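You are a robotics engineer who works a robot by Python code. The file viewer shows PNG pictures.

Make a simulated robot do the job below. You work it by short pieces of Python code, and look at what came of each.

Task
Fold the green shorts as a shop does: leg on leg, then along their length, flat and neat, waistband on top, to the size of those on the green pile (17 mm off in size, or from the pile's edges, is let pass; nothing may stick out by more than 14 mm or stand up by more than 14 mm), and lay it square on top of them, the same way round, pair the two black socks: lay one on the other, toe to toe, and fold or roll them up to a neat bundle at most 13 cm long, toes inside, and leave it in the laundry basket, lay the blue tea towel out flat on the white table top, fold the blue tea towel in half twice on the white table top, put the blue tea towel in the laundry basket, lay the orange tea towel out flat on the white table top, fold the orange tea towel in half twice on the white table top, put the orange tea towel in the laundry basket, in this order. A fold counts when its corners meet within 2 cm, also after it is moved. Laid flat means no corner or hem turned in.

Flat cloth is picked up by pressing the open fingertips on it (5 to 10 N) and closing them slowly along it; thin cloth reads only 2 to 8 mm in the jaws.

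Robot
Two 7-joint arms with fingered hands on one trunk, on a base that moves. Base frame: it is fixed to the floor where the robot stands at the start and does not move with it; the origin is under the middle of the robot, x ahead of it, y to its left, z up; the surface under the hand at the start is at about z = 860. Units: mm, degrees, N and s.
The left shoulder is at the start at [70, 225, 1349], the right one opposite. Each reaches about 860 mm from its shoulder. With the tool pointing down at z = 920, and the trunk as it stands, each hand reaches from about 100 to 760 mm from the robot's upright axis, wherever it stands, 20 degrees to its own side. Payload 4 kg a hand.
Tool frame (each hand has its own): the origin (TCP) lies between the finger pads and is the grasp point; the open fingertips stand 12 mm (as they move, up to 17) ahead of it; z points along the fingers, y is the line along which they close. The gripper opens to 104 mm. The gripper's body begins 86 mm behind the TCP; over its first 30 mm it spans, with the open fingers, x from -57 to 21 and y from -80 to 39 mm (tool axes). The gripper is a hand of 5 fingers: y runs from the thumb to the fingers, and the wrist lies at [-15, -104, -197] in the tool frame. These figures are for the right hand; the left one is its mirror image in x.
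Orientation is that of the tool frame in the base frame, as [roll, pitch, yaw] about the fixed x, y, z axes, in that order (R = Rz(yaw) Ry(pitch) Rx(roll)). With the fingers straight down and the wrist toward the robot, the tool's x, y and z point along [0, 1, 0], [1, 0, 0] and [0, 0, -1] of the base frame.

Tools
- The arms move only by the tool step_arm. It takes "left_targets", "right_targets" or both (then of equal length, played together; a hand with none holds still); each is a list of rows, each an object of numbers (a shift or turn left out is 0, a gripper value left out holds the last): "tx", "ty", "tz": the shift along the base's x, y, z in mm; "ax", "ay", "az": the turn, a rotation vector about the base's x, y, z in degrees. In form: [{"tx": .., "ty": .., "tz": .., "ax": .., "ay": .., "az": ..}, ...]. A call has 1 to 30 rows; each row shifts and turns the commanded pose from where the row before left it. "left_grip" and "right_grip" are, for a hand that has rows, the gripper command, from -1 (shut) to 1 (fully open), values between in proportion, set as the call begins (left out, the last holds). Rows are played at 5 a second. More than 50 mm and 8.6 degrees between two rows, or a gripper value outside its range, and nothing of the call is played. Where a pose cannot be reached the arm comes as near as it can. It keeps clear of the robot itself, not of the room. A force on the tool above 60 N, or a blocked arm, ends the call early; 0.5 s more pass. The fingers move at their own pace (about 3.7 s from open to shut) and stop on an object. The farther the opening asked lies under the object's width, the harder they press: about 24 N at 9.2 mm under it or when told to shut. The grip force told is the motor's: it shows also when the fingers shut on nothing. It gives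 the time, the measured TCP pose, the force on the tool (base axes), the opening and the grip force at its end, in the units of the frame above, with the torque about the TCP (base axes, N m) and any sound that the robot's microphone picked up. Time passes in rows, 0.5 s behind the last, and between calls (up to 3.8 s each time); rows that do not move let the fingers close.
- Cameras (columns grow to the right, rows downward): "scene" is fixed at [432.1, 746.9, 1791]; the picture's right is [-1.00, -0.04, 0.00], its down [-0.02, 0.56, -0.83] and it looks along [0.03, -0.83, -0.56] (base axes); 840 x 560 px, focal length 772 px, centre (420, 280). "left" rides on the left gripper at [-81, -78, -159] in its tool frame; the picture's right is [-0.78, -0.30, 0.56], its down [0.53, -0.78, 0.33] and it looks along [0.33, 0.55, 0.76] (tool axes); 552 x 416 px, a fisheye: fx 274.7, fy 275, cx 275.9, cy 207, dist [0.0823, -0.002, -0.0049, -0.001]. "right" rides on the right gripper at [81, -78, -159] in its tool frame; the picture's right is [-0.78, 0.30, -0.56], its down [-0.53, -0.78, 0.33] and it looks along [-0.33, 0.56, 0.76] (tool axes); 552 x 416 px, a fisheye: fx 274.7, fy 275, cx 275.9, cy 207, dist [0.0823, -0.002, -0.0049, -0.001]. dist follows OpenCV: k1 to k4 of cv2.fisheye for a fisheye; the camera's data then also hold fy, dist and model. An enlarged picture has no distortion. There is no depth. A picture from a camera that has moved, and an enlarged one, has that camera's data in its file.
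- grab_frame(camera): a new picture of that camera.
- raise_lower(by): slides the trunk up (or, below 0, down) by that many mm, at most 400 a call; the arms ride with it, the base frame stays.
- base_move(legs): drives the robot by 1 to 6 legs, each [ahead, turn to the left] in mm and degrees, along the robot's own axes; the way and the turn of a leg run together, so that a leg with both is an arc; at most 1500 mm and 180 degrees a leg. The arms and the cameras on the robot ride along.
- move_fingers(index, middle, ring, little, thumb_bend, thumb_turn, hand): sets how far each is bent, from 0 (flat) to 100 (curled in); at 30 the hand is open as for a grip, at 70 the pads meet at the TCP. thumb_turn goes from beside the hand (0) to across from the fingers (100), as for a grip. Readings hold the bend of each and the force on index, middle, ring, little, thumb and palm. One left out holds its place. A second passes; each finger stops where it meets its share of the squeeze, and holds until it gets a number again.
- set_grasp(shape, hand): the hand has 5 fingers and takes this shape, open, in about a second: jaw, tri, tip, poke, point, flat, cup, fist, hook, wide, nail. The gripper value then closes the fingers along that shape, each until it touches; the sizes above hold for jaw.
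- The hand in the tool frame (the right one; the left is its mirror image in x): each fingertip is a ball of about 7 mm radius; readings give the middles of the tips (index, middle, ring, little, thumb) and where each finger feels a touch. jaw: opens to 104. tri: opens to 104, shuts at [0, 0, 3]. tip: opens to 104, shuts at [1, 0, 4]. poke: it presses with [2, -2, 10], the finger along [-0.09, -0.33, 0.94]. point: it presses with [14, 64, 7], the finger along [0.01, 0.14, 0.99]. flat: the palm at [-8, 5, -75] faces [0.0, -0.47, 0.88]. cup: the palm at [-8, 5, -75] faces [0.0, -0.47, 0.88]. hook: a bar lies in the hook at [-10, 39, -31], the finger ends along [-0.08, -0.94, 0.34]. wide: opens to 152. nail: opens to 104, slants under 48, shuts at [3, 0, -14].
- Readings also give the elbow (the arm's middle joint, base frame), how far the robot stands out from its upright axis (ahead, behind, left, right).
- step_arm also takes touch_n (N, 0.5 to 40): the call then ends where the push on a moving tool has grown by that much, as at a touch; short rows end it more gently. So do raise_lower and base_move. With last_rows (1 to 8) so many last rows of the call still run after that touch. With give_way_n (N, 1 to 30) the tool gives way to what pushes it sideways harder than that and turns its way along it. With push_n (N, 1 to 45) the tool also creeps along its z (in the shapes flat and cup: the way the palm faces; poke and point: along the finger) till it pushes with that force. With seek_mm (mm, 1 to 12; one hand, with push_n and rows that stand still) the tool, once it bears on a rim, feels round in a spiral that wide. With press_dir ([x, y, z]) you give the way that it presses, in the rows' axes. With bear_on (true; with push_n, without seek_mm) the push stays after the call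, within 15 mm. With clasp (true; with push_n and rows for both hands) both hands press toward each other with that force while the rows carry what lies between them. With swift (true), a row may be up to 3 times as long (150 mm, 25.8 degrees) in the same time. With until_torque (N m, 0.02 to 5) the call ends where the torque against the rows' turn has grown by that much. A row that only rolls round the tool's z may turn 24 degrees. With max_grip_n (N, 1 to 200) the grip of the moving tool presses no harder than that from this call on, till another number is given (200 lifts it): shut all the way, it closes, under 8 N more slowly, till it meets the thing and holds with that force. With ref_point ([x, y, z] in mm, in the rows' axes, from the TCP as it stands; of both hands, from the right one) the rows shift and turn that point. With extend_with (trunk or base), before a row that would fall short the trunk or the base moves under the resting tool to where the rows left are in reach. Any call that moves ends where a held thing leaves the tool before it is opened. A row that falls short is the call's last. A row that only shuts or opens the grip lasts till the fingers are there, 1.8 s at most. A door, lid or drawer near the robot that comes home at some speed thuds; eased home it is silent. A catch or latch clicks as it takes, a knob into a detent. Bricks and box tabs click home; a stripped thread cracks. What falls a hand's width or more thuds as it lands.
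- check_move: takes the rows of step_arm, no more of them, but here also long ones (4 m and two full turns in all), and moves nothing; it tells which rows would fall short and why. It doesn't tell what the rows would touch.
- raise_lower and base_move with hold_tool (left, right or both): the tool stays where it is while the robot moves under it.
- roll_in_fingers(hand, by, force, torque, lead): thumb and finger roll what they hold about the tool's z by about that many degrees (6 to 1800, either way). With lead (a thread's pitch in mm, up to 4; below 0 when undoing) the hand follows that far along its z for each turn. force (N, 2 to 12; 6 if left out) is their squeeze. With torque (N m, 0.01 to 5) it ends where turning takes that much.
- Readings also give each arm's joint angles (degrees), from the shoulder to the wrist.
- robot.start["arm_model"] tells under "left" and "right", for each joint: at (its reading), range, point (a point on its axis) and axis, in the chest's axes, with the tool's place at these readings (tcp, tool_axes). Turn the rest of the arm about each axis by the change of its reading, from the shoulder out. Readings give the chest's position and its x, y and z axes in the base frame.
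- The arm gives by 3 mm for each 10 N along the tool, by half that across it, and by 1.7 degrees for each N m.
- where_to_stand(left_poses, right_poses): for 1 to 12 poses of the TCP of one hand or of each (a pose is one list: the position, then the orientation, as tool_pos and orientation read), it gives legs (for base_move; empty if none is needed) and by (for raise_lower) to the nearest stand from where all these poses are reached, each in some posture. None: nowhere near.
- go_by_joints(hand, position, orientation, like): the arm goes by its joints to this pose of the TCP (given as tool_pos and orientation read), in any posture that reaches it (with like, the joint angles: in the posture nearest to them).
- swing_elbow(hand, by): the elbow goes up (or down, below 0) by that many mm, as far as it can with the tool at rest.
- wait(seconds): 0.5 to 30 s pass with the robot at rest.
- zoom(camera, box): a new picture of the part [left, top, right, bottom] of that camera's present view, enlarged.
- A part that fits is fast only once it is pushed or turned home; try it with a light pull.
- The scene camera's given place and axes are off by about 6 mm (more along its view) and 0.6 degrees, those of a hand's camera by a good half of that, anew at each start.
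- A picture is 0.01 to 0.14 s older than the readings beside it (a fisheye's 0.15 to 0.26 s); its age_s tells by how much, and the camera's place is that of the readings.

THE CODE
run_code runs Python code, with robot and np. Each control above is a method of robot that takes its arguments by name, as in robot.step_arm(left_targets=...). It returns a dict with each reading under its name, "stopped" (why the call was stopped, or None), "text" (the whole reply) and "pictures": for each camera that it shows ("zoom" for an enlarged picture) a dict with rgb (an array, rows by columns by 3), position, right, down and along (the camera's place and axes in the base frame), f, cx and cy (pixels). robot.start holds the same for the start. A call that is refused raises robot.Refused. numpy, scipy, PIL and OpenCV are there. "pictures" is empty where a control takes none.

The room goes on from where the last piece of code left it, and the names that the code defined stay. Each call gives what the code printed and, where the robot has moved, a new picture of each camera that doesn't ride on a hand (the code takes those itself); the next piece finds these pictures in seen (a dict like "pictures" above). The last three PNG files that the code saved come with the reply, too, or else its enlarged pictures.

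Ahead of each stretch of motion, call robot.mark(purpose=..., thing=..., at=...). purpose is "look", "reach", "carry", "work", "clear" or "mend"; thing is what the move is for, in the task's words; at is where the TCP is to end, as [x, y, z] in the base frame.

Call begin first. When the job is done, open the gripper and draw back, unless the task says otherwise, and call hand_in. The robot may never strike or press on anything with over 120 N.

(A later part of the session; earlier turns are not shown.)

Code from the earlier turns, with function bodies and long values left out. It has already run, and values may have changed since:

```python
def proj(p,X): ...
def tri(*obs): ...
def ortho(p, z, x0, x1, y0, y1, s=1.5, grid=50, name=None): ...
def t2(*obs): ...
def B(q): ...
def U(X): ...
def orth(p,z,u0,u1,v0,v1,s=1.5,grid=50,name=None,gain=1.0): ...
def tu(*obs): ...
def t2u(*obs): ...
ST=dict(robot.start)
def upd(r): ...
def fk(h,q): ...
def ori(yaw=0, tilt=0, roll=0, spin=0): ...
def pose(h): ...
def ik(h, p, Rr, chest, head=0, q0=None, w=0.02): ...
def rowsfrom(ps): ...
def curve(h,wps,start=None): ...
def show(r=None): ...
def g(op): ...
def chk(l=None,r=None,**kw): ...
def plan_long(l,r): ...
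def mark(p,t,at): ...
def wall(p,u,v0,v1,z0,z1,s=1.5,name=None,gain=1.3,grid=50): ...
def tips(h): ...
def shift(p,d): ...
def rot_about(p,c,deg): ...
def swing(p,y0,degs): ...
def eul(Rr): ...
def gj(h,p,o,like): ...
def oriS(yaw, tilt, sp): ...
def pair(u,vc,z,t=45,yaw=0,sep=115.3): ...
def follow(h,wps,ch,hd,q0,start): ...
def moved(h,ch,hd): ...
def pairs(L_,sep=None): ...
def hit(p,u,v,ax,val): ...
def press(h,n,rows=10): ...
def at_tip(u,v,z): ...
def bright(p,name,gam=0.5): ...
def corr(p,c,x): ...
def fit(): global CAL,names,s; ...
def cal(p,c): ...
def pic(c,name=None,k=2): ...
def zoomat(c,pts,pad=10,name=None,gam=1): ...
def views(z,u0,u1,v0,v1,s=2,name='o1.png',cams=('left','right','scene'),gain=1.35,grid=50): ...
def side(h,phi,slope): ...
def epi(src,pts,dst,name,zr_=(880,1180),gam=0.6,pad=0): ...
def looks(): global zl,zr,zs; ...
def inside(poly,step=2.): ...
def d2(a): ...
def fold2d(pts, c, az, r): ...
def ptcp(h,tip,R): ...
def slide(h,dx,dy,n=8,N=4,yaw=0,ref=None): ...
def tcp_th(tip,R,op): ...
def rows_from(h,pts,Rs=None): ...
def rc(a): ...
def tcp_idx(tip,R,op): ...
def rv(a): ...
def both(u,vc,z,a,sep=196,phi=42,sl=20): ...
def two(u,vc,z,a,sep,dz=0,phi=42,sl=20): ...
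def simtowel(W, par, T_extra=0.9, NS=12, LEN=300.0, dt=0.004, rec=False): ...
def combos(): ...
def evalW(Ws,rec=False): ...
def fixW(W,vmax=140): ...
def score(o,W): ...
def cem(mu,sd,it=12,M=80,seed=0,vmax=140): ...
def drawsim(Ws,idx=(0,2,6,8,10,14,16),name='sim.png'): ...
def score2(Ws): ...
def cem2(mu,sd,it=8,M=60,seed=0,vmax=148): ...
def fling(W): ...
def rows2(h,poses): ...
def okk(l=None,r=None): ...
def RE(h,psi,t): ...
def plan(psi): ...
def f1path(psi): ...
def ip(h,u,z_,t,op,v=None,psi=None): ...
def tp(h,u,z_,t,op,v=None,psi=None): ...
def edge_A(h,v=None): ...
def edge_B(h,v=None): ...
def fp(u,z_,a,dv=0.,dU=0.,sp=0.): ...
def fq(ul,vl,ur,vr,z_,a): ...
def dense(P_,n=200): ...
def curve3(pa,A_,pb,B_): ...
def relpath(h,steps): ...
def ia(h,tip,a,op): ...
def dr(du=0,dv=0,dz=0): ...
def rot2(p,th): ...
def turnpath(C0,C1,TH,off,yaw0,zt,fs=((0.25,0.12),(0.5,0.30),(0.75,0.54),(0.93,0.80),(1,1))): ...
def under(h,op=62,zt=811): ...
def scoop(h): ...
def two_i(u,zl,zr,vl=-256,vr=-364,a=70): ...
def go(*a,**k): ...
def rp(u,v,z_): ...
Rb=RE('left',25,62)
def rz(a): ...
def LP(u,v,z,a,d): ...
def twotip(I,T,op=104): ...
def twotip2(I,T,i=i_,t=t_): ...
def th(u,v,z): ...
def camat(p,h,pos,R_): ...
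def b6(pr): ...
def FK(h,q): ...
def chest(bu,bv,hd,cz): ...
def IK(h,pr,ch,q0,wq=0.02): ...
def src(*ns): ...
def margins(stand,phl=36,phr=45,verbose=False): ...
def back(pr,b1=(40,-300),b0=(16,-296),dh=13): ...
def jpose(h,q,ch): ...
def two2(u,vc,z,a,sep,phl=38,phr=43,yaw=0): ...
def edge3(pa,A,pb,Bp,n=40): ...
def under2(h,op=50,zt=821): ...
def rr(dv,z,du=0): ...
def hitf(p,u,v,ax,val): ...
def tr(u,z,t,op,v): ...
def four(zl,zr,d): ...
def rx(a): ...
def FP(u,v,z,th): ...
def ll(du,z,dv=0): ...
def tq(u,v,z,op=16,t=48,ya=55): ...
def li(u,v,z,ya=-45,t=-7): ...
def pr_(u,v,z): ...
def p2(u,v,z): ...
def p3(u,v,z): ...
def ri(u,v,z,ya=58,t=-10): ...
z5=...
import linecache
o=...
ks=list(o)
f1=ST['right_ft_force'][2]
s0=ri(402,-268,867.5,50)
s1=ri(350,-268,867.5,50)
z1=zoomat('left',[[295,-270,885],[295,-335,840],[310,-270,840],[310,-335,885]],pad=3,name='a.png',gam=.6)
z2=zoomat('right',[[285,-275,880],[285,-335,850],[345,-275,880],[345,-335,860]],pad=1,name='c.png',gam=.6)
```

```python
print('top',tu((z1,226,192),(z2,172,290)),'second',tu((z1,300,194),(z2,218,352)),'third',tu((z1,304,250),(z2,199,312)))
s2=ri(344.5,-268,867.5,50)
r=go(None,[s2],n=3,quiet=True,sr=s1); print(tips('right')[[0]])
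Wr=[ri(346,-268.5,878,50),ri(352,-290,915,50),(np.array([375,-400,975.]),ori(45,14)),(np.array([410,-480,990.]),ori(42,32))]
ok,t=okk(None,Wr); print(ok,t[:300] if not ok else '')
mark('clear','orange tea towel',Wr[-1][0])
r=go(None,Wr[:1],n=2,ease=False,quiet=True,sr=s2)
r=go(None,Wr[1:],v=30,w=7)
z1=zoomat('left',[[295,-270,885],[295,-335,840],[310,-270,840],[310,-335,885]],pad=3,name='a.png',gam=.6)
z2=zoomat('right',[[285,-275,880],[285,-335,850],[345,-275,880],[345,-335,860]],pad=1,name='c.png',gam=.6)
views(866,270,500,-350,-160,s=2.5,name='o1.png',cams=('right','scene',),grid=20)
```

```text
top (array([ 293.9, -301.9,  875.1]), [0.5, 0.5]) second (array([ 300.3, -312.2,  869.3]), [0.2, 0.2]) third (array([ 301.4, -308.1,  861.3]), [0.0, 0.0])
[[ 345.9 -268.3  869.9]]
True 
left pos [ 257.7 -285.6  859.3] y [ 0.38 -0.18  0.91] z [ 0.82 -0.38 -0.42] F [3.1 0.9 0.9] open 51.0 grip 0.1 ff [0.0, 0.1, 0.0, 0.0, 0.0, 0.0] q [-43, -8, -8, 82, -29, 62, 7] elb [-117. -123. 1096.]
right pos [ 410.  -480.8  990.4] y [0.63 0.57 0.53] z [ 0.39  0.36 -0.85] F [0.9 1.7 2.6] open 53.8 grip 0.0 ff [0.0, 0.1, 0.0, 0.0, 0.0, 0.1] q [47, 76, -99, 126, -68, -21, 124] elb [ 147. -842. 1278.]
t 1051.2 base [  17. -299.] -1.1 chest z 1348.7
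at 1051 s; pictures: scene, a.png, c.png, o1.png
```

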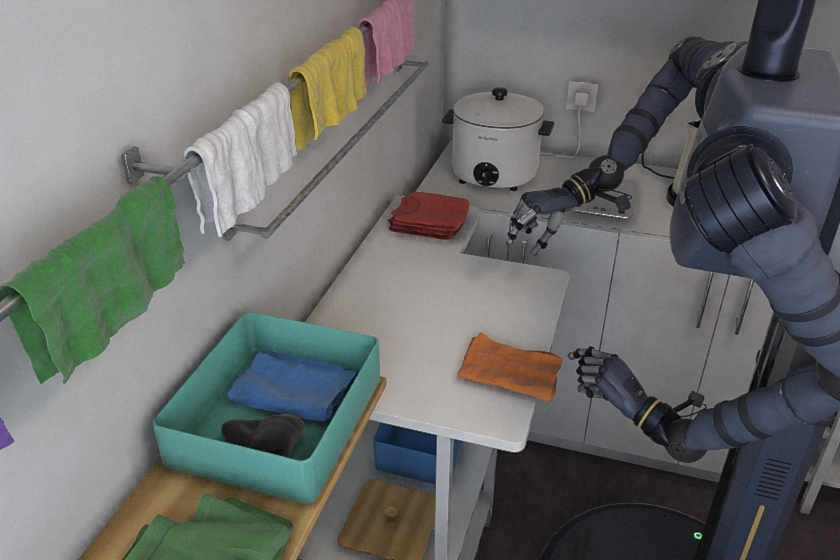

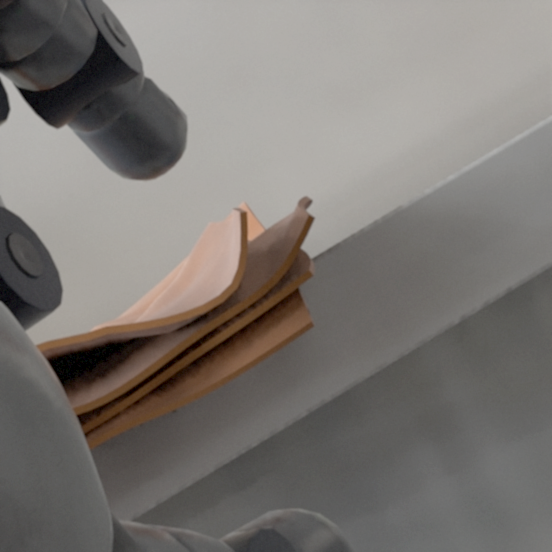

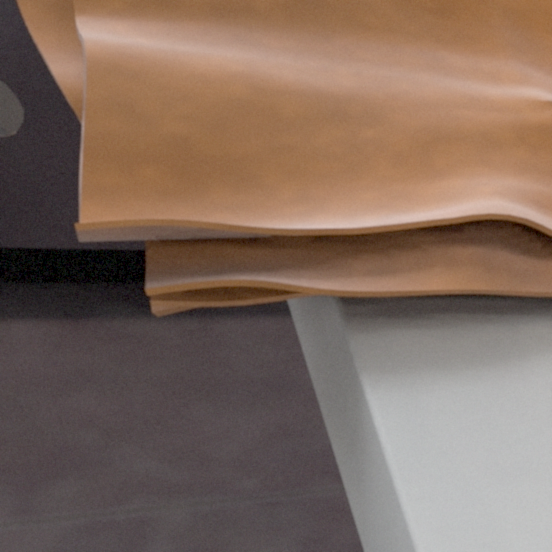

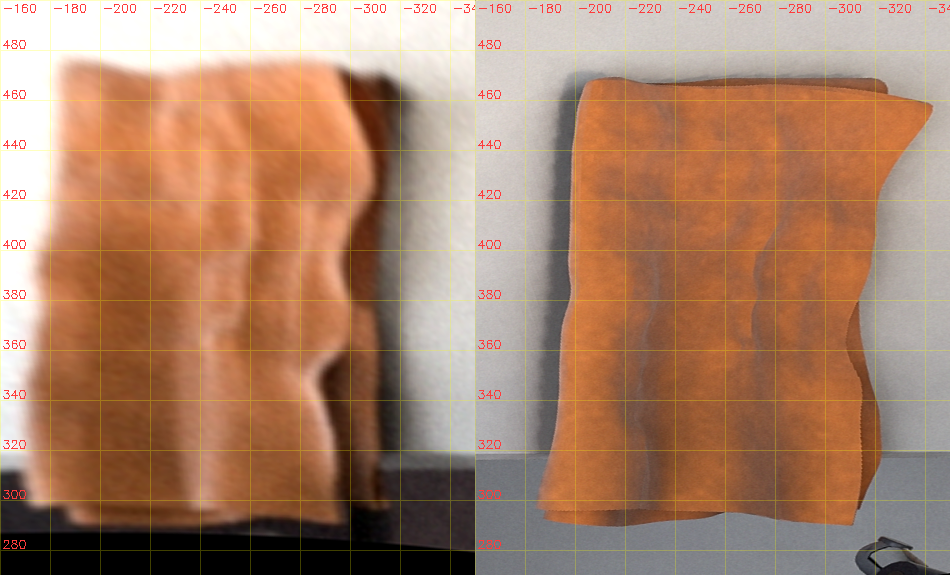

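```python
o=four(z1,z2,dict(top=((243,211),(76,223)),second=((310,216),(145,291)),third=((313,274),(150,298)),bottom=((312,324),(158,315))))
vv=-293
A=[tp('left',285,825,66,52,v=vv+4),tp('left',306.5,826,66,52,v=vv),tp('left',306,858.5,62,0,v=vv)]
C1=[LP(320,-294,895,3,0),LP(425,-275,1010,16,0),LP(545,-235,1140,26,0),LP(590,-165,1226,28,8),LP(645,-25,1232,27,18),LP(680,35,1215,26,24),LP(716,40,1176,26,24)]
L1=[LP(736,38,1152,26,24),LP(732,12,1134,27,21),LP(700,-2,1116,32,15),LP(668,-12,1080,41,9),LP(645,-16,1040,50,3),LP(634,-17,1010,55,0)]
print(okk(A,None)); print(okk(A+C1,None)); print(okk(A+C1+L1,None))
print(pose('right')[0],RE('left',25,62).round(2),Rb.round(2))
```

```text
top [ 290.  -301.3  871.5] [0.8, 0.8]
second [ 296.8 -310.8  865.6] [0.5, 0.5]
third [ 298.6 -306.1  858.1] [1.1, 1.1]
bottom [ 300.7 -302.5  850.9] [0.4, 0.4]
{'to-se': 13.1, 'to-th': 16.6, 'to-bo': 23.2, 'se-th': 9.0, 'se-bo': 17.3, 'th-bo': 8.3}
(True, 'every row is in reach\nleft fingertips at the last pose, as now bent (base frame): [[232.0, -377.0, 893.0], [191.0, -330.0, 884.0], [195.0, -312.0, 886.0], [197.0, -299.0, 888.0], [208.0, -356.0, 835.0]]')
(True, 'every row is in reach\nleft fingertips at the last pose, as now bent (base frame): [[716.0, -176.0, 1193.0], [699.0, -117.0, 1208.0], [710.0, -103.0, 1210.0], [719.0, -92.0, 1212.0], [685.0, -133.0, 1153.0]]')
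(True, 'every row is in reach\nleft fingertips at the last pose, as now bent (base frame): [[635.0, -202.0, 1012.0], [608.0, -158.0, 1050.0], [614.0, -141.0, 1051.0], [619.0, -128.0, 1053.0], [576.0, -171.0, 1002.0]]')
[ 410.00474448 -480.81813558  990.4       ] [[ 0.42  0.43  0.8 ]
 [ 0.91 -0.2  -0.37]
 [ 0.    0.88 -0.47]] [[ 0.42  0.43  0.8 ]
 [ 0.91 -0.2  -0.37]
 [ 0.    0.88 -0.47]]
at 1051 s; pictures: scene
```

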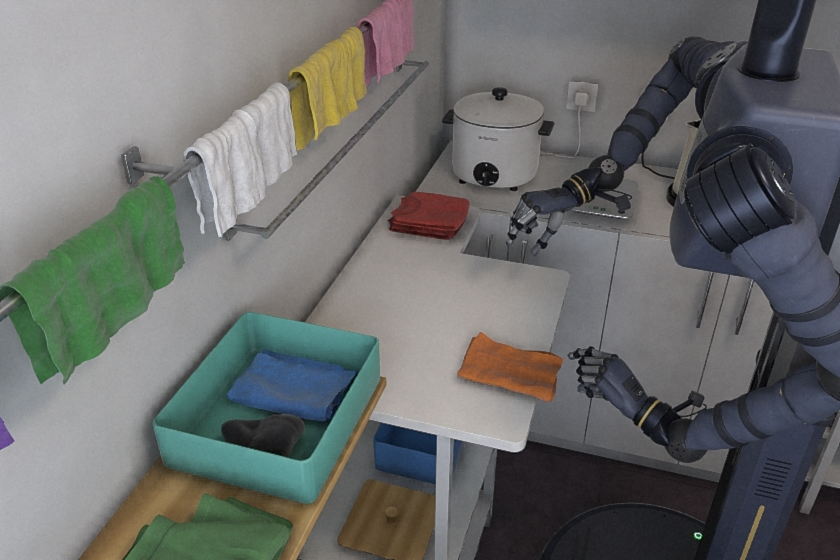

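```python
vv=-290.5
A=[tp('left',285,825,66,52,v=vv+3),tp('left',306.5,826,66,52,v=vv)]
mark('reach','orange tea towel',tp('left',306,858.5,62,0,v=vv)[0])
r=go(A,None,v=14,quiet=True); print(tips('left')[[0,4]],U(ST['left_ft_force']).round(1))
z1=zoomat('left',[[295,-265,895],[295,-325,820],[310,-265,820],[310,-325,895]],pad=3,name='d.png',gam=.6)
r=go([tp('left',306,858,62,0,v=vv)],None,lg=-1,n=8,hold=3,max_grip_n=18); print(tips('left')[[0,4]])
z1=zoomat('left',[[295,-265,885],[295,-325,845],[310,-265,845],[310,-325,885]],pad=3,name='a.png',gam=.6)
z2=zoomat('right',[[280,-275,885],[280,-325,845],[345,-275,885],[345,-325,855]],pad=1,name='c.png',gam=.6)
```

```text
[[ 332.4 -302.3  886.6]
 [ 307.3 -290.4  825.3]] [1.7 2.4 0.5]
left pos [ 307.8 -291.9  866.9] y [ 0.42 -0.19  0.89] z [ 0.8  -0.38 -0.46] F [4.9 2.7 4.4] open 0.0 grip 17.8 ff [0.1, 0.1, 0.1, 0.0, 0.0, 0.0] q [-37, 0, -19, 86, -14, 48, 0] elb [ -93.  -81. 1075.]
right pos [ 409.7 -480.3  990.3] y [0.63 0.57 0.53] z [ 0.39  0.36 -0.85] F [0.7 1.6 2.3] open 53.8 grip 0.0 ff [0.0, 0.0, 0.0, 0.0, 0.1, 0.1] q [47, 76, -100, 126, -68, -22, 124] elb [ 148. -842. 1278.]
t 1055.4 base [  17. -299.] -1.1 chest z 1349.7
[[ 314.8 -296.2  871.9]
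 [ 306.9 -290.7  857.8]]
at 1056 s; pictures: scene, d.png, a.png, c.png
```

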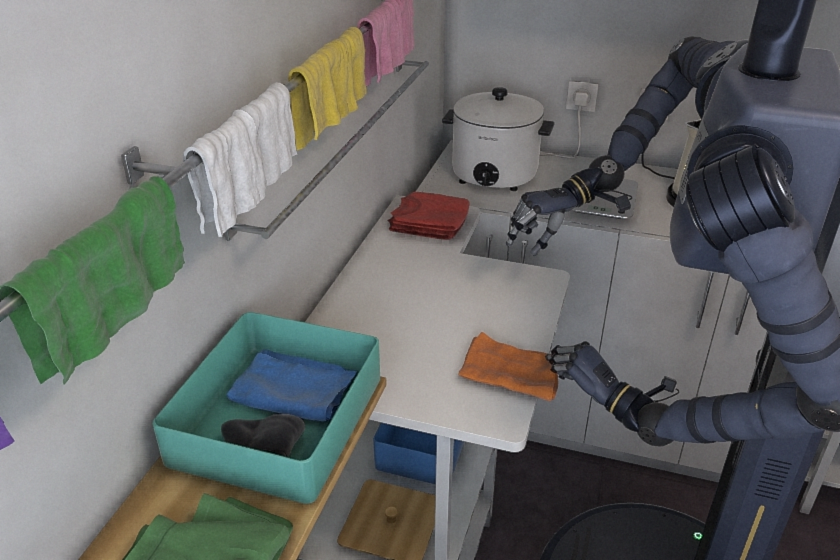

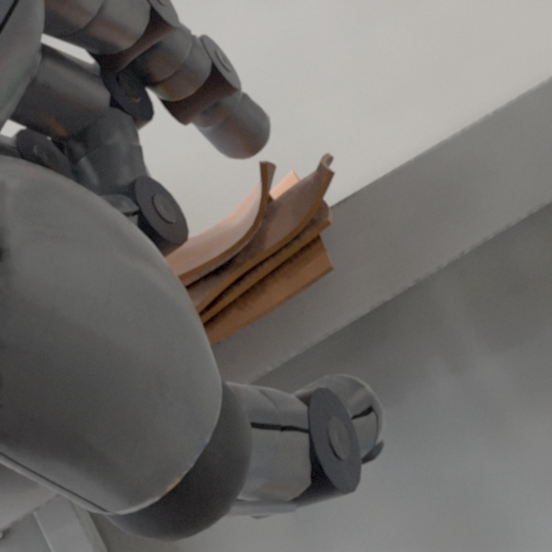

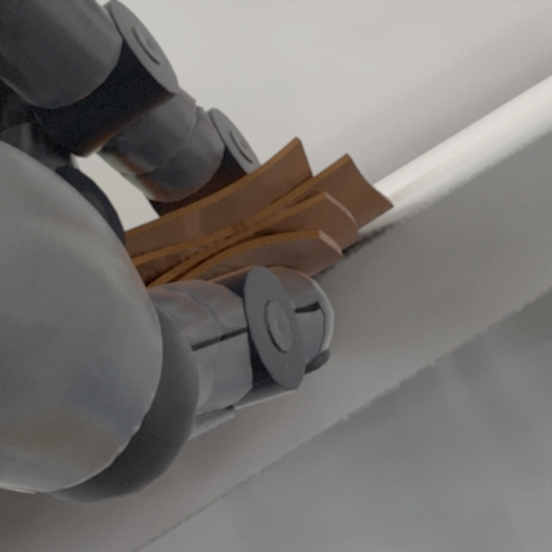

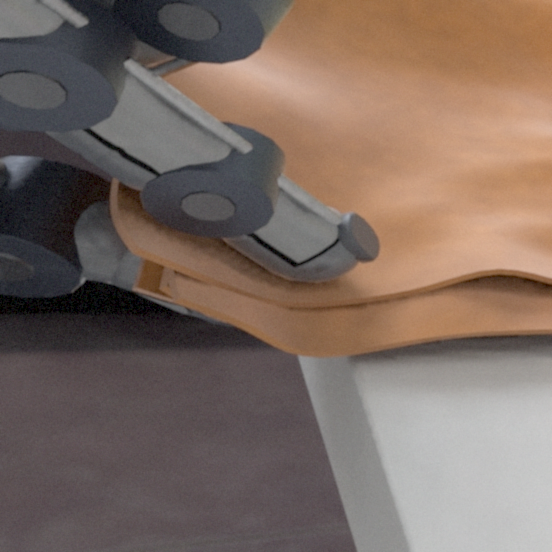

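```python
mark('carry','orange tea towel',(634,-17,1010))
C1=[LP(320,-291,895,3,0),LP(425,-273,1010,16,0),LP(545,-235,1140,26,0),LP(590,-165,1228,28,8)]
r=go(C1,None,v=24,w=5); print(tips('left')[[0,4]])
p0,R_=pose('left')
pS=pic('scene'); pL=pic('left','l.png')
zS=zoomat('scene',[p0+[-100,110,40],p0+[110,-110,40],p0+[110,110,-200],p0+[-100,-110,-200]],10,'b.png')
zR=zoomat('right',[p0+[-100,110,40],p0+[110,-110,40],p0+[110,110,-200],p0+[-100,-110,-200]],10,'c.png',0.7)
```

```text
left pos [ 589.5 -164.4 1226.9] y [ 0.76 -0.31  0.58] z [ 0.42 -0.44 -0.79] F [0.4 0.6 0.1] open 0.0 grip 17.9 ff [0.0, 0.0, 0.0, 0.0, 0.1, 0.0] q [27, 30, -10, 122, 48, -63, 13] elb [ 243.   85. 1105.]
right pos [ 409.9 -480.   990.2] y [0.63 0.57 0.53] z [ 0.39  0.36 -0.85] F [0.4 1.8 2.3] open 53.8 grip 0.0 ff [0.0, 0.1, 0.0, 0.1, 0.0, 0.0] q [47, 76, -100, 126, -68, -22, 124] elb [ 148. -842. 1278.]
t 1060.4 base [  17. -299.] -1.1 chest z 1349.4
[[ 595.1 -169.9 1227. ]
 [ 584.5 -162.5 1219.4]]
at 1062 s; pictures: scene, l.png, b.png, c.png
```

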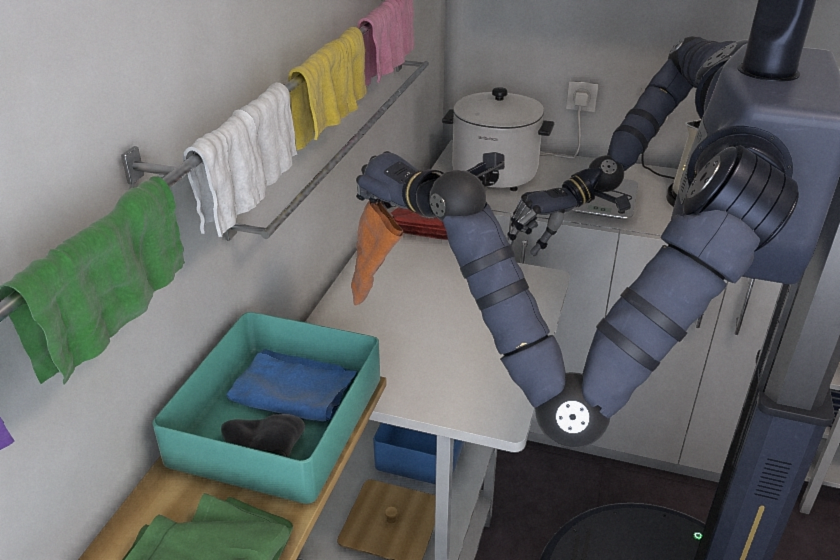

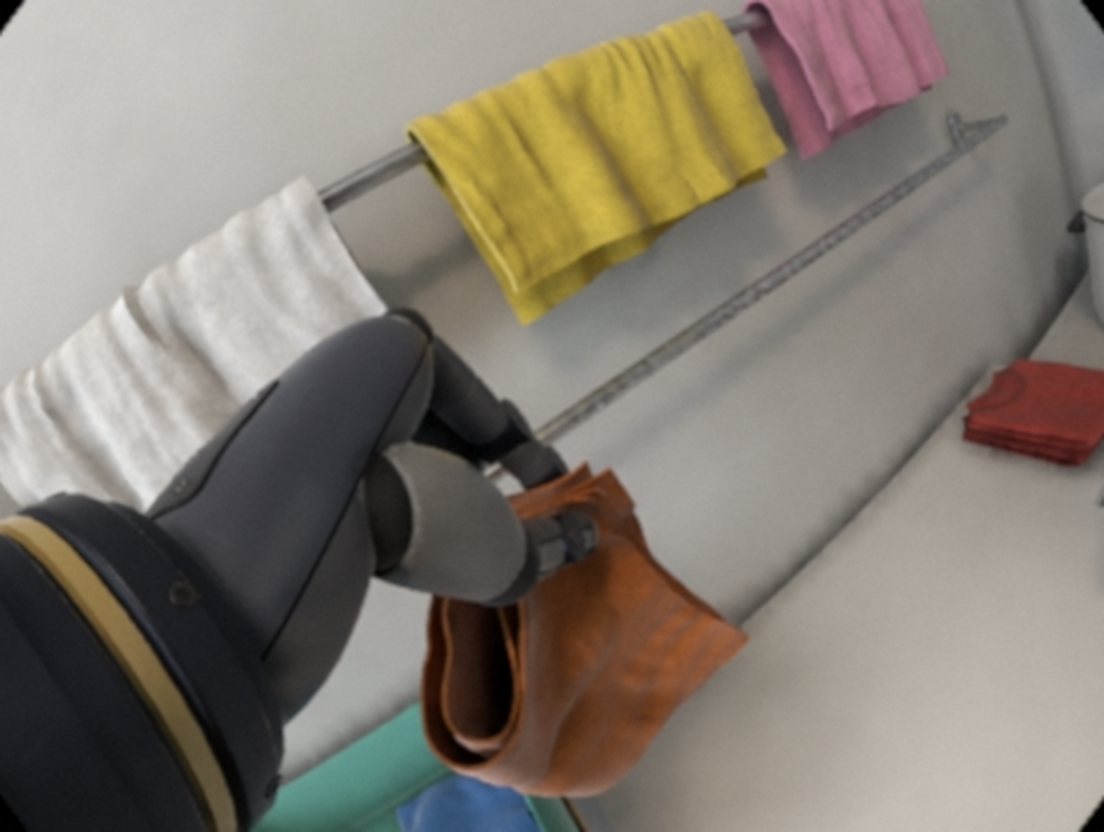

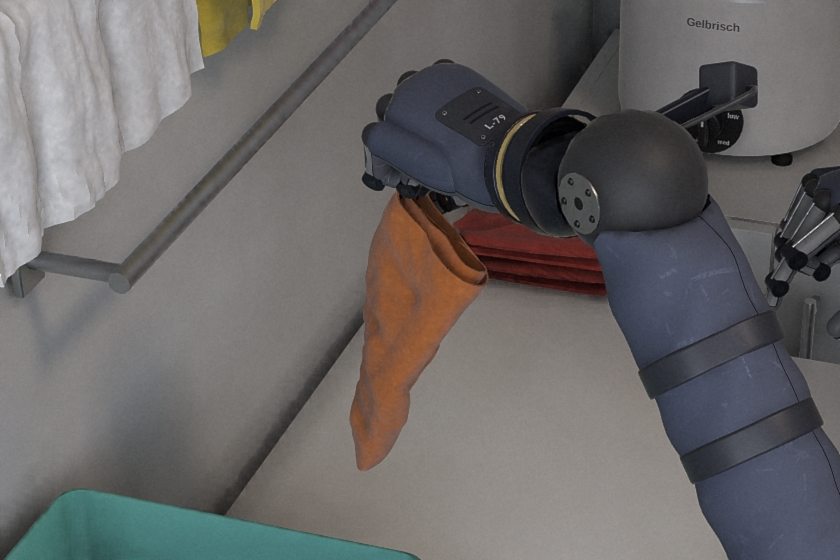

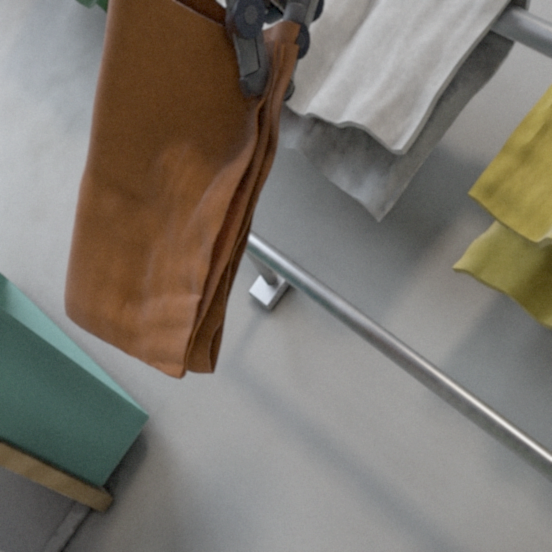

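```python
FL,e=tu((zS,364,470),(zR,69,314)); print('FL',FL,(FL-p0).round(),e)
FR,e=tu((pL,747/2,637/2),(zR,182,378)); print('FR',FR,(FR-p0).round(),e)
HL,e=tu((zS,478,286),(pL,445/2,760/2)); print('HL',HL,(HL-p0).round(),e)
print('FRflap',hitf(zR,213,372,2,FR[2]))
zB=zoomat('scene',[[560,-70,1035],[800,-70,1035],[560,215,1035],[800,215,1035],[560,215,950]],6,'b.png',.8)
views(978,550,810,-90,220,s=2.5,name='o1.png',cams=('scene',),grid=20)
```

```text
FL [ 615.2 -104.4 1060.5] [  26.   60. -166.] [1.6, 1.6]
FR [ 612.2 -218.7 1079.9] [  23.  -54. -147.] [0.5, 0.5]
HL [ 536.4  -91.6 1211.7] [-53.  73. -15.] [1.5, 1.5]
FRflap [ 109.7 -630.7 1079.9]
at 1062 s; pictures: b.png, o1.png
```

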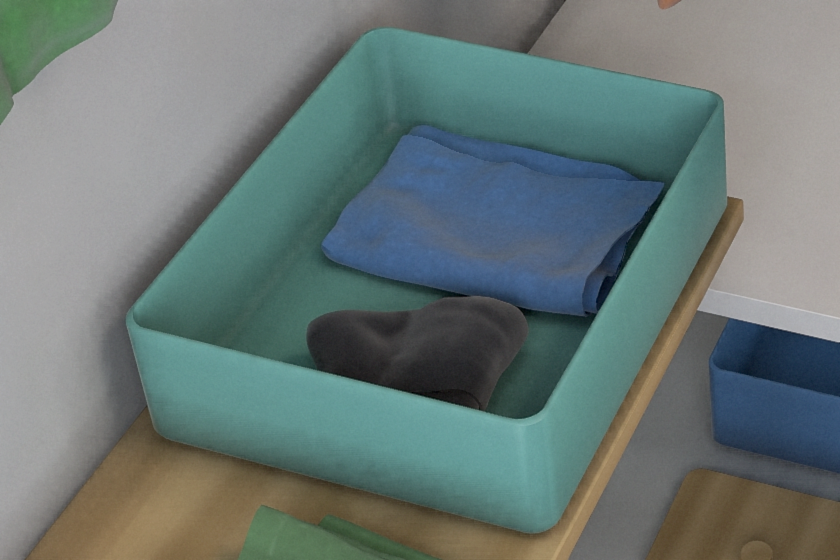

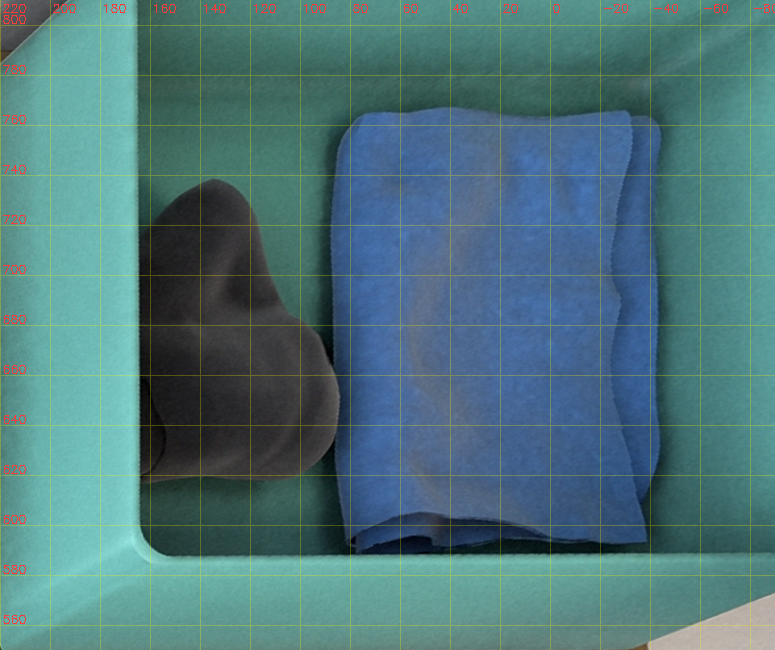

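```python
C2=[LP(640,-40,1232,27,9),LP(672,24,1214,26,10),LP(698,31,1176,26,10),LP(732,30,1164,26,10)]
L1=[LP(742,28,1142,26,10),LP(734,6,1126,27,9),LP(716,-6,1116,29,8),LP(690,-11,1099,33,7),LP(663,-13,1068,41,5),LP(642,-13,1035,50,2),LP(631,-12,1008,55,0)]
ok,t=okk(C2+L1,None); print(ok,t[:300] if not ok else '')
if ok:
    r=go(C2,None,v=22,w=5)
    p0,R_=pose('left')
    pL=pic('left','l.png')
    zS=zoomat('scene',[[560,-70,1200],[800,-70,1200],[560,215,1035],[800,215,1035],[560,215,950]],10,'b.png')
    zR=zoomat('right',[[620,120,1180],[800,-70,1180],[620,120,980],[800,-70,980]],10,'c.png',0.7)
```

```text
True 
left pos [ 731.9   29.9 1163.3] y [ 0.72 -0.33  0.61] z [ 0.44 -0.46 -0.77] F [0.6 1.9 1.8] open 0.0 grip 18.0 ff [0.1, 0.0, 0.2, 0.1, 0.1, 0.0] q [41, 34, -2, 68, 84, -58, -42] elb [ 289.  104. 1155.]
right pos [ 409.9 -480.   990.3] y [0.63 0.57 0.53] z [ 0.39  0.36 -0.85] F [0.5 1.6 2.5] open 53.8 grip 0.0 ff [0.0, 0.0, 0.0, 0.1, 0.0, 0.0] q [47, 76, -100, 126, -68, -22, 124] elb [ 148. -842. 1278.]
t 1065.4 base [  17. -299.] -1.1 chest z 1349.3
at 1067 s; pictures: scene, l.png, b.png, c.png
```

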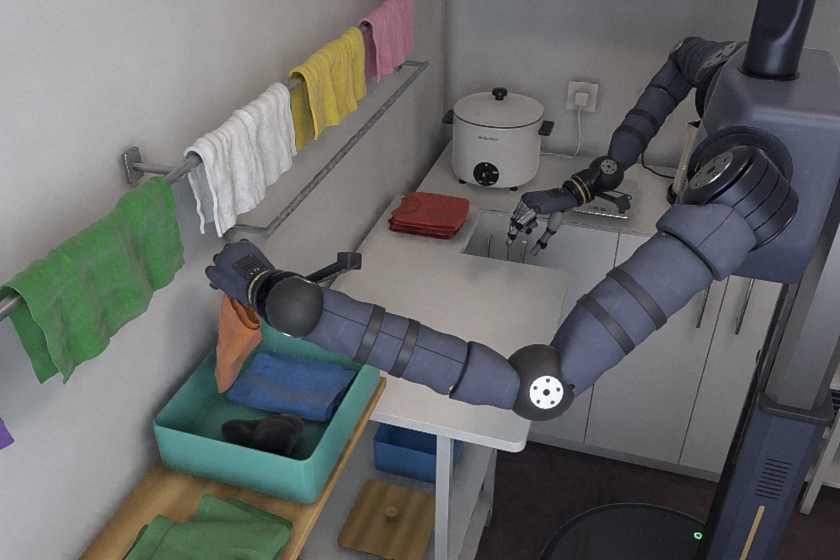

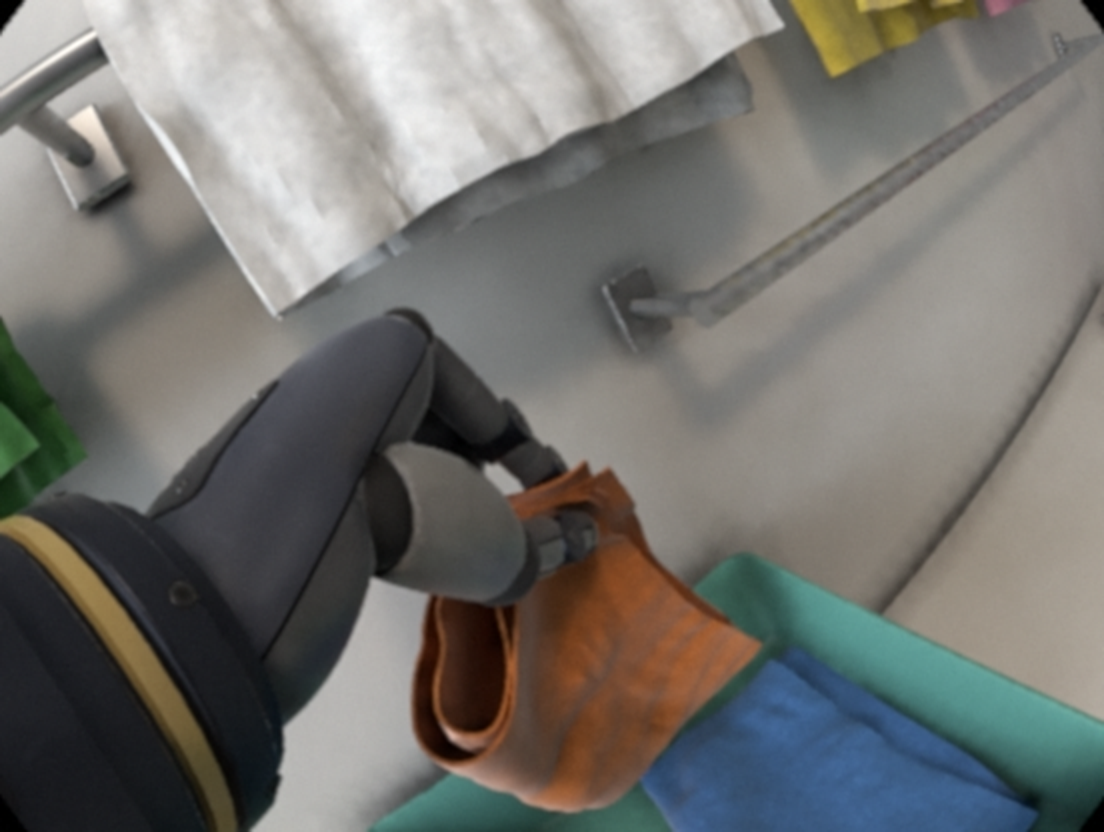

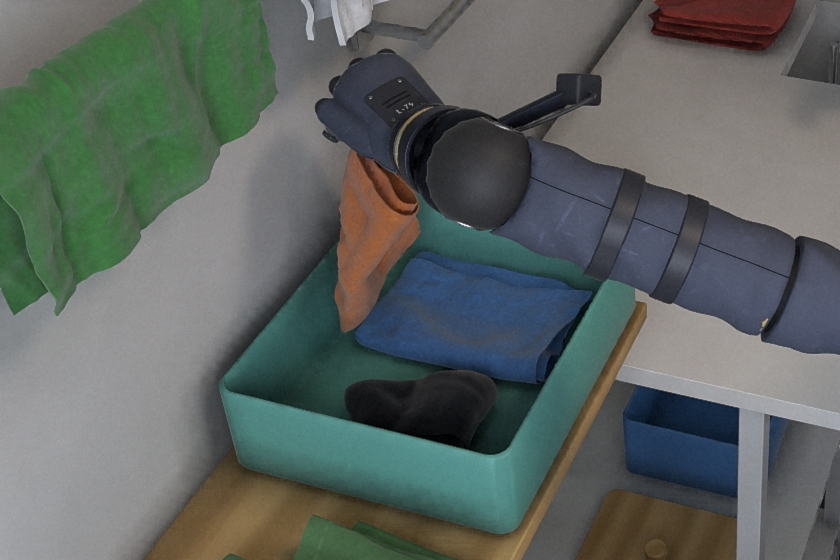

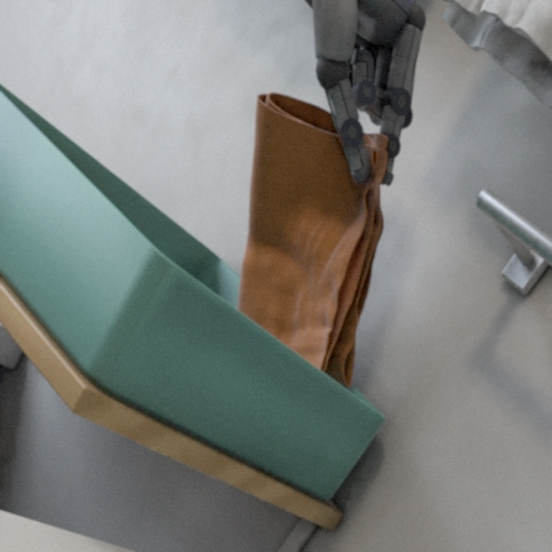

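```python
print('FL',[hitf(zS,345,331,2,z).tolist() for z in (992,997,1002)],'FR',[hitf(pL,762/2,643/2,2,z).tolist() for z in (1012,1017,1022)])
za=zoomat('left',[[740,-70,985],[790,-70,955],[740,-20,955],[790,-20,985]],3,'a.png',.6)
zb=zoomat('scene',[[730,-70,985],[790,-70,955],[730,-10,955],[790,-10,985]],3,'b.png',.6)
zc=zoomat('scene',[[580,-70,985],[650,-70,955],[580,10,955],[650,10,985]],3,'c.png',.6)
```

```text
FL [[763.8, 86.5, 992.0], [760.4, 91.2, 997.0], [756.9, 95.9, 1002.0]] FR [[751.7, -28.5, 1012.0], [747.7, -26.6, 1017.0], [743.8, -24.8, 1022.0]]
at 1067 s; pictures: a.png, b.png, c.png
```

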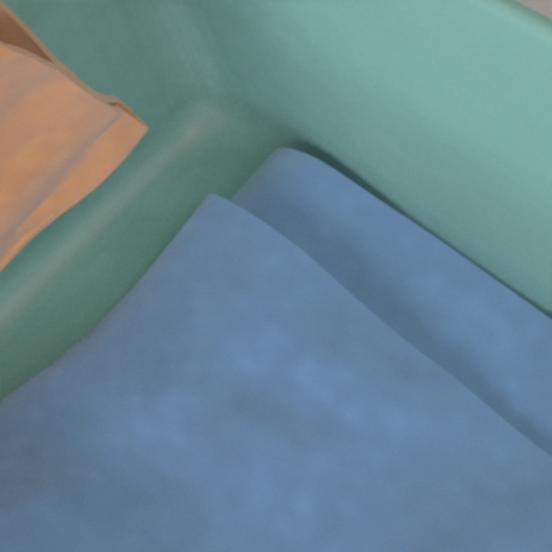

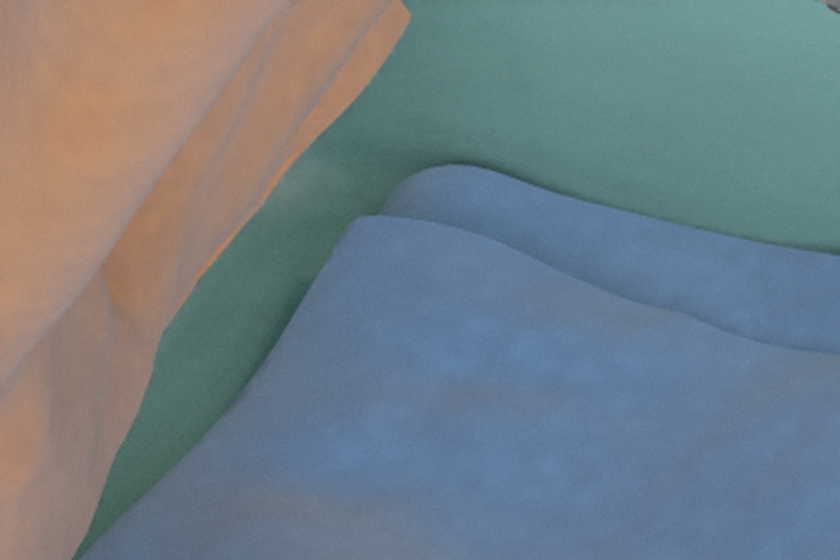

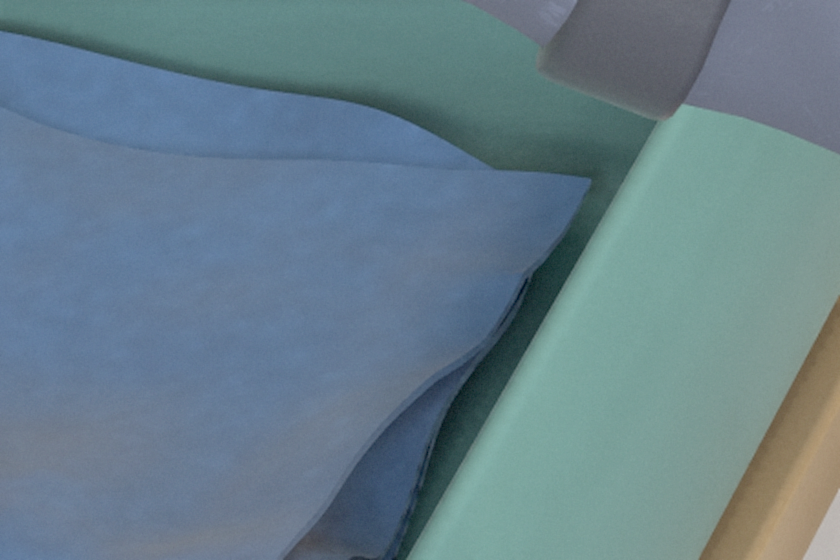

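```python
a,e=tu((za,213,194),(zb,360,216)); b,e2=tu((za,281,149),(zb,420,172)); print(a,e,b,e2,np.linalg.norm(a-b))
print('edge mid',hitf(za,545,450,2,964),hitf(za,545,314,2,960))
print('hem top',tu((zc,590,180),(pL,1036/2,808/2)))
```

```text
[769.4 -38.  971.6] [0.1, 0.1] [770.2 -53.9 966.3] [0.3, 0.3] 16.779153733129714
edge mid [712.8 -39.7 964. ] [726.8 -58.9 960. ]
hem top (array([599.2, -49.9, 966.7]), [1.0, 1.0])
at 1067 s; pictures: none, as the robot has not moved
```

```python
L1=[LP(743,22,1141,26,10),LP(741,8,1123,27,9),LP(720,-6,1116,29,8),LP(691,-13,1101,33,7),LP(661,-16,1070,41,5),LP(638,-16,1036,50,2),LP(627,-15,1008,55,0)]
ok,t=okk(L1,None); print(ok,t[:300] if not ok else '')
if ok:
    r=go(L1,None,v=13,w=4)
    p0,R_=pose('left'); print(tips('left')[[0,4]])
    pL=pic('left','l.png')
    zS=zoomat('scene',[[560,-70,1080],[800,-70,1080],[560,215,1035],[800,215,1035],[560,215,950]],10,'b.png',.8)
    zL=zoomat('left',[[590,-60,1025],[660,-60,965],[590,10,1025],[660,10,965]],8,'c.png',0.6)
```

```text
True 
left pos [ 626.6  -15.2 1007.1] y [ 0.97 -0.2   0.15] z [ 0.07 -0.37 -0.93] F [2.2 1.  1.5] open 0.0 grip 18.0 ff [0.0, 0.0, 0.0, 0.0, 0.0, 0.0] q [21, 36, -8, 88, 61, -60, -3] elb [ 210.  113. 1107.]
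right pos [ 409.9 -480.1  990.2] y [0.63 0.57 0.53] z [ 0.39  0.36 -0.85] F [0.5 1.7 2.5] open 53.8 grip 0.1 ff [0.0, 0.1, 0.0, 0.0, 0.0, 0.1] q [47, 76, -100, 126, -68, -22, 124] elb [ 148. -842. 1278.]
t 1071.4 base [  17. -299.] -1.1 chest z 1349.3
[[ 632.4  -19.7 1004.3]
 [ 618.6  -14.  1002.7]]
at 1071 s; pictures: scene, l.png, b.png, c.png
```

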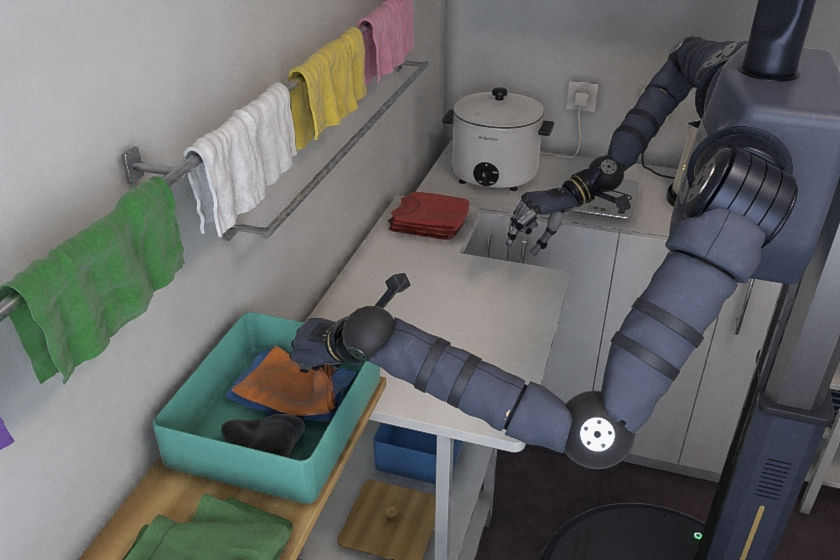

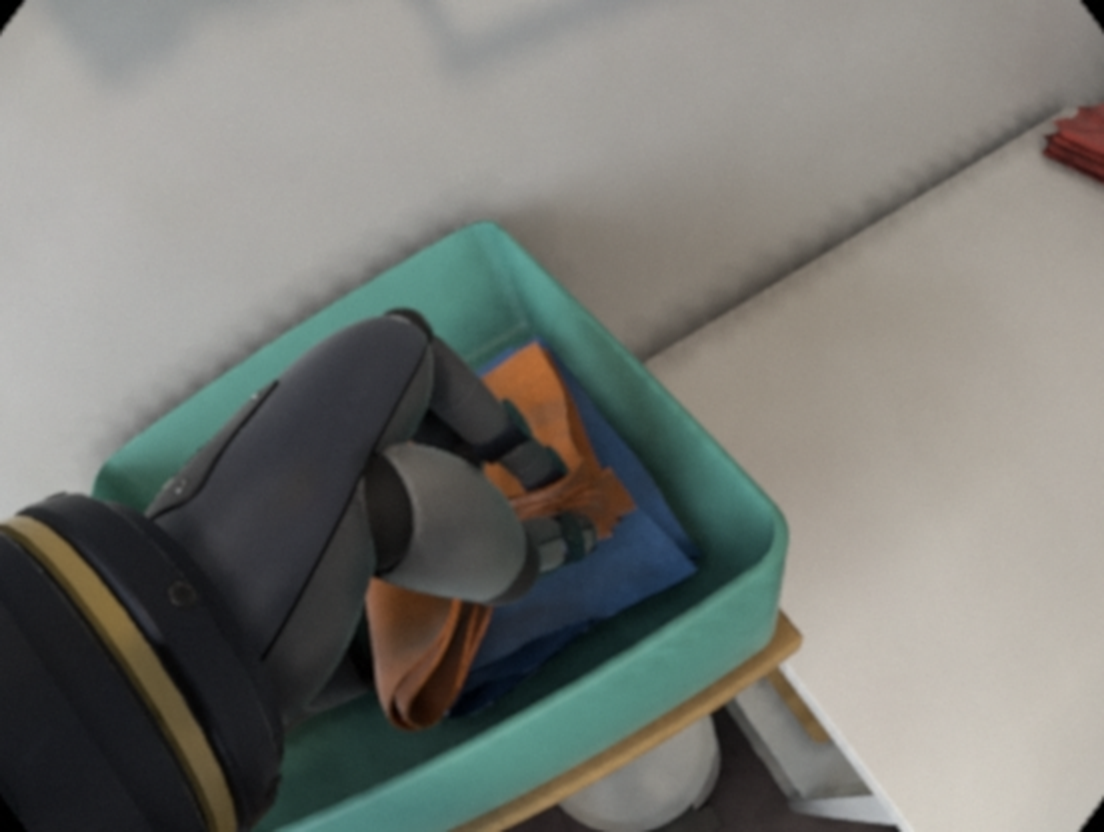

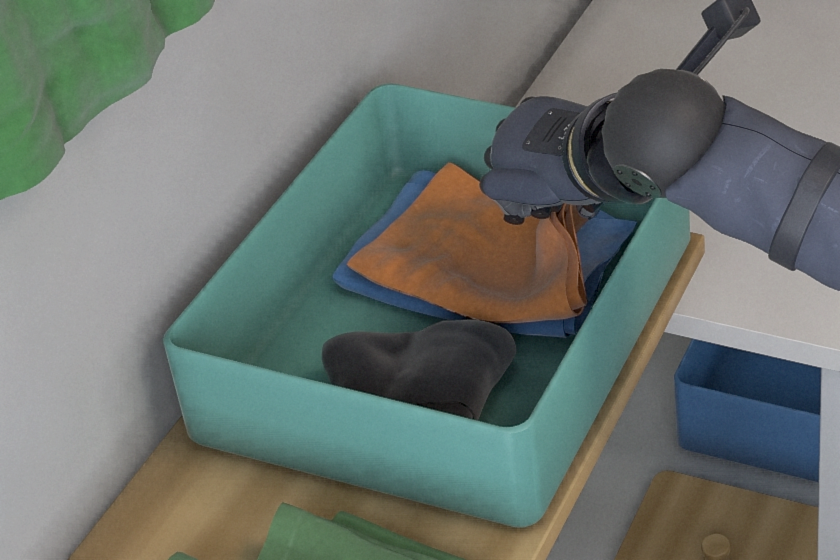

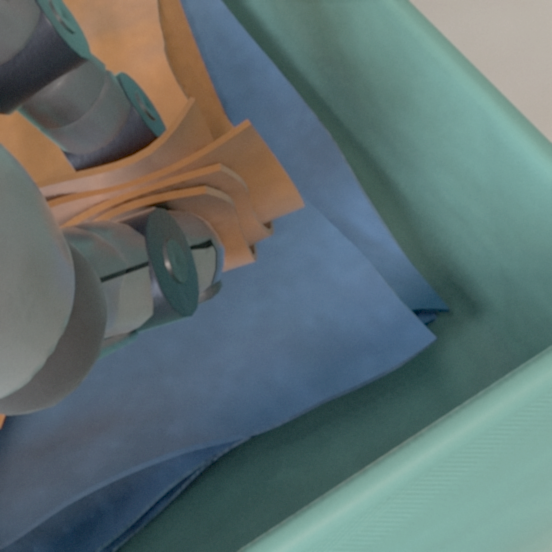

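```python
za=zoomat('left',[[725,-55,1000],[780,-55,965],[725,-5,965],[780,-5,1000]],3,'a.png',.6)
zb=zoomat('scene',[[600,-50,1020],[780,-50,965],[600,100,965],[780,100,985]],3,'b.png',.7)
print('FR',tu((zS,448,162),(pL,537/2,341/2)))
print('FL',[hitf(zS,347,262,2,z).tolist() for z in (975,980,985)])
print('HL',tu((zS,580,316),(pL,415/2,728/2)))
print('blue top',hitf(zL,437,338,2,966.7),'blue 2',[hitf(zL,447,310,2,z).tolist() for z in (958,962)])
```

```text
FR (array([742.5, -51.7, 983.2]), [0.1, 0.1])
FL [[764.3, 58.1, 975.0], [760.9, 62.8, 980.0], [757.6, 67.6, 985.0]]
HL (array([590.1,  69.8, 988. ]), [2.0, 2.0])
blue top [597.7 -48.3 966.7] blue 2 [[604.5, -54.7, 958.0], [602.9, -53.9, 962.0]]
at 1071 s; pictures: a.png, b.png
```

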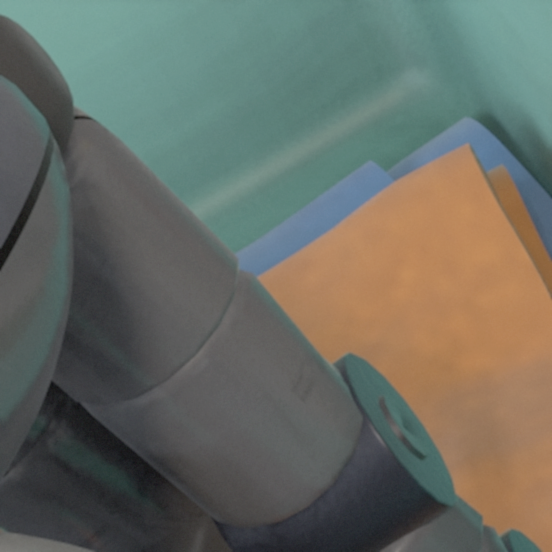

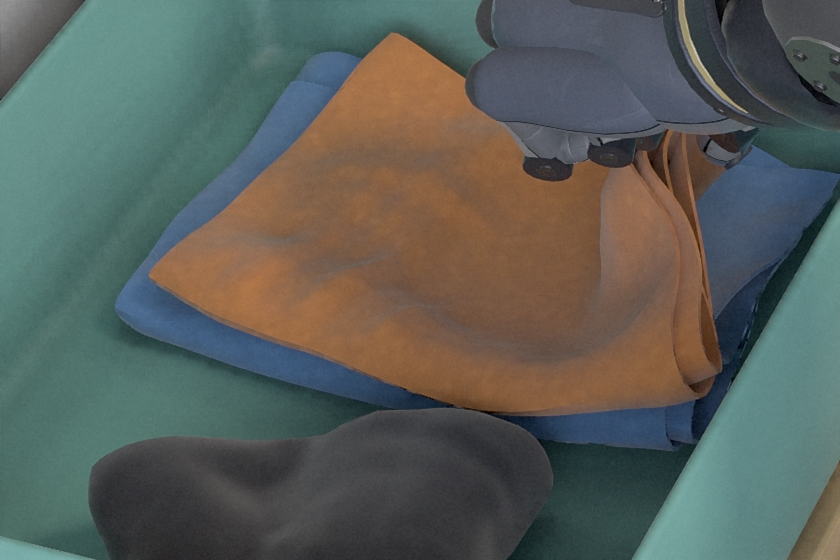

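```python
zr_=zoomat('right',[[735,-40,1215],[830,-110,1215],[735,-110,1165],[830,-40,1165]],6,'c.png',0.8)
zs_=zoomat('scene',[[735,-40,1215],[830,-110,1215],[735,-110,1165],[830,-40,1165]],6,'b.png',0.8)
W=[LP(648,-13,1050,45,3),LP(696,0,1114,32,7),LP(738,22,1160,25,10),LP(755,27,1152,24,10)]
L2=[LP(758,25,1122,25,10),LP(743,8,1112,27,9),LP(720,-3,1098,30,8),LP(695,-10,1077,35,7),LP(672,-13,1049,43,5),LP(658,-14,1022,50,2),LP(653,-14,1002,53,0)]
print(okk(W+L2,None))
```

```text
(True, 'every row is in reach\nleft fingertips at the last pose, as now bent (base frame): [[630.0, -194.0, 1000.0], [628.0, -156.0, 1054.0], [633.0, -139.0, 1054.0], [639.0, -128.0, 1054.0], [618.0, -184.0, 998.0]]')
at 1071 s; pictures: scene, c.png, b.png
```

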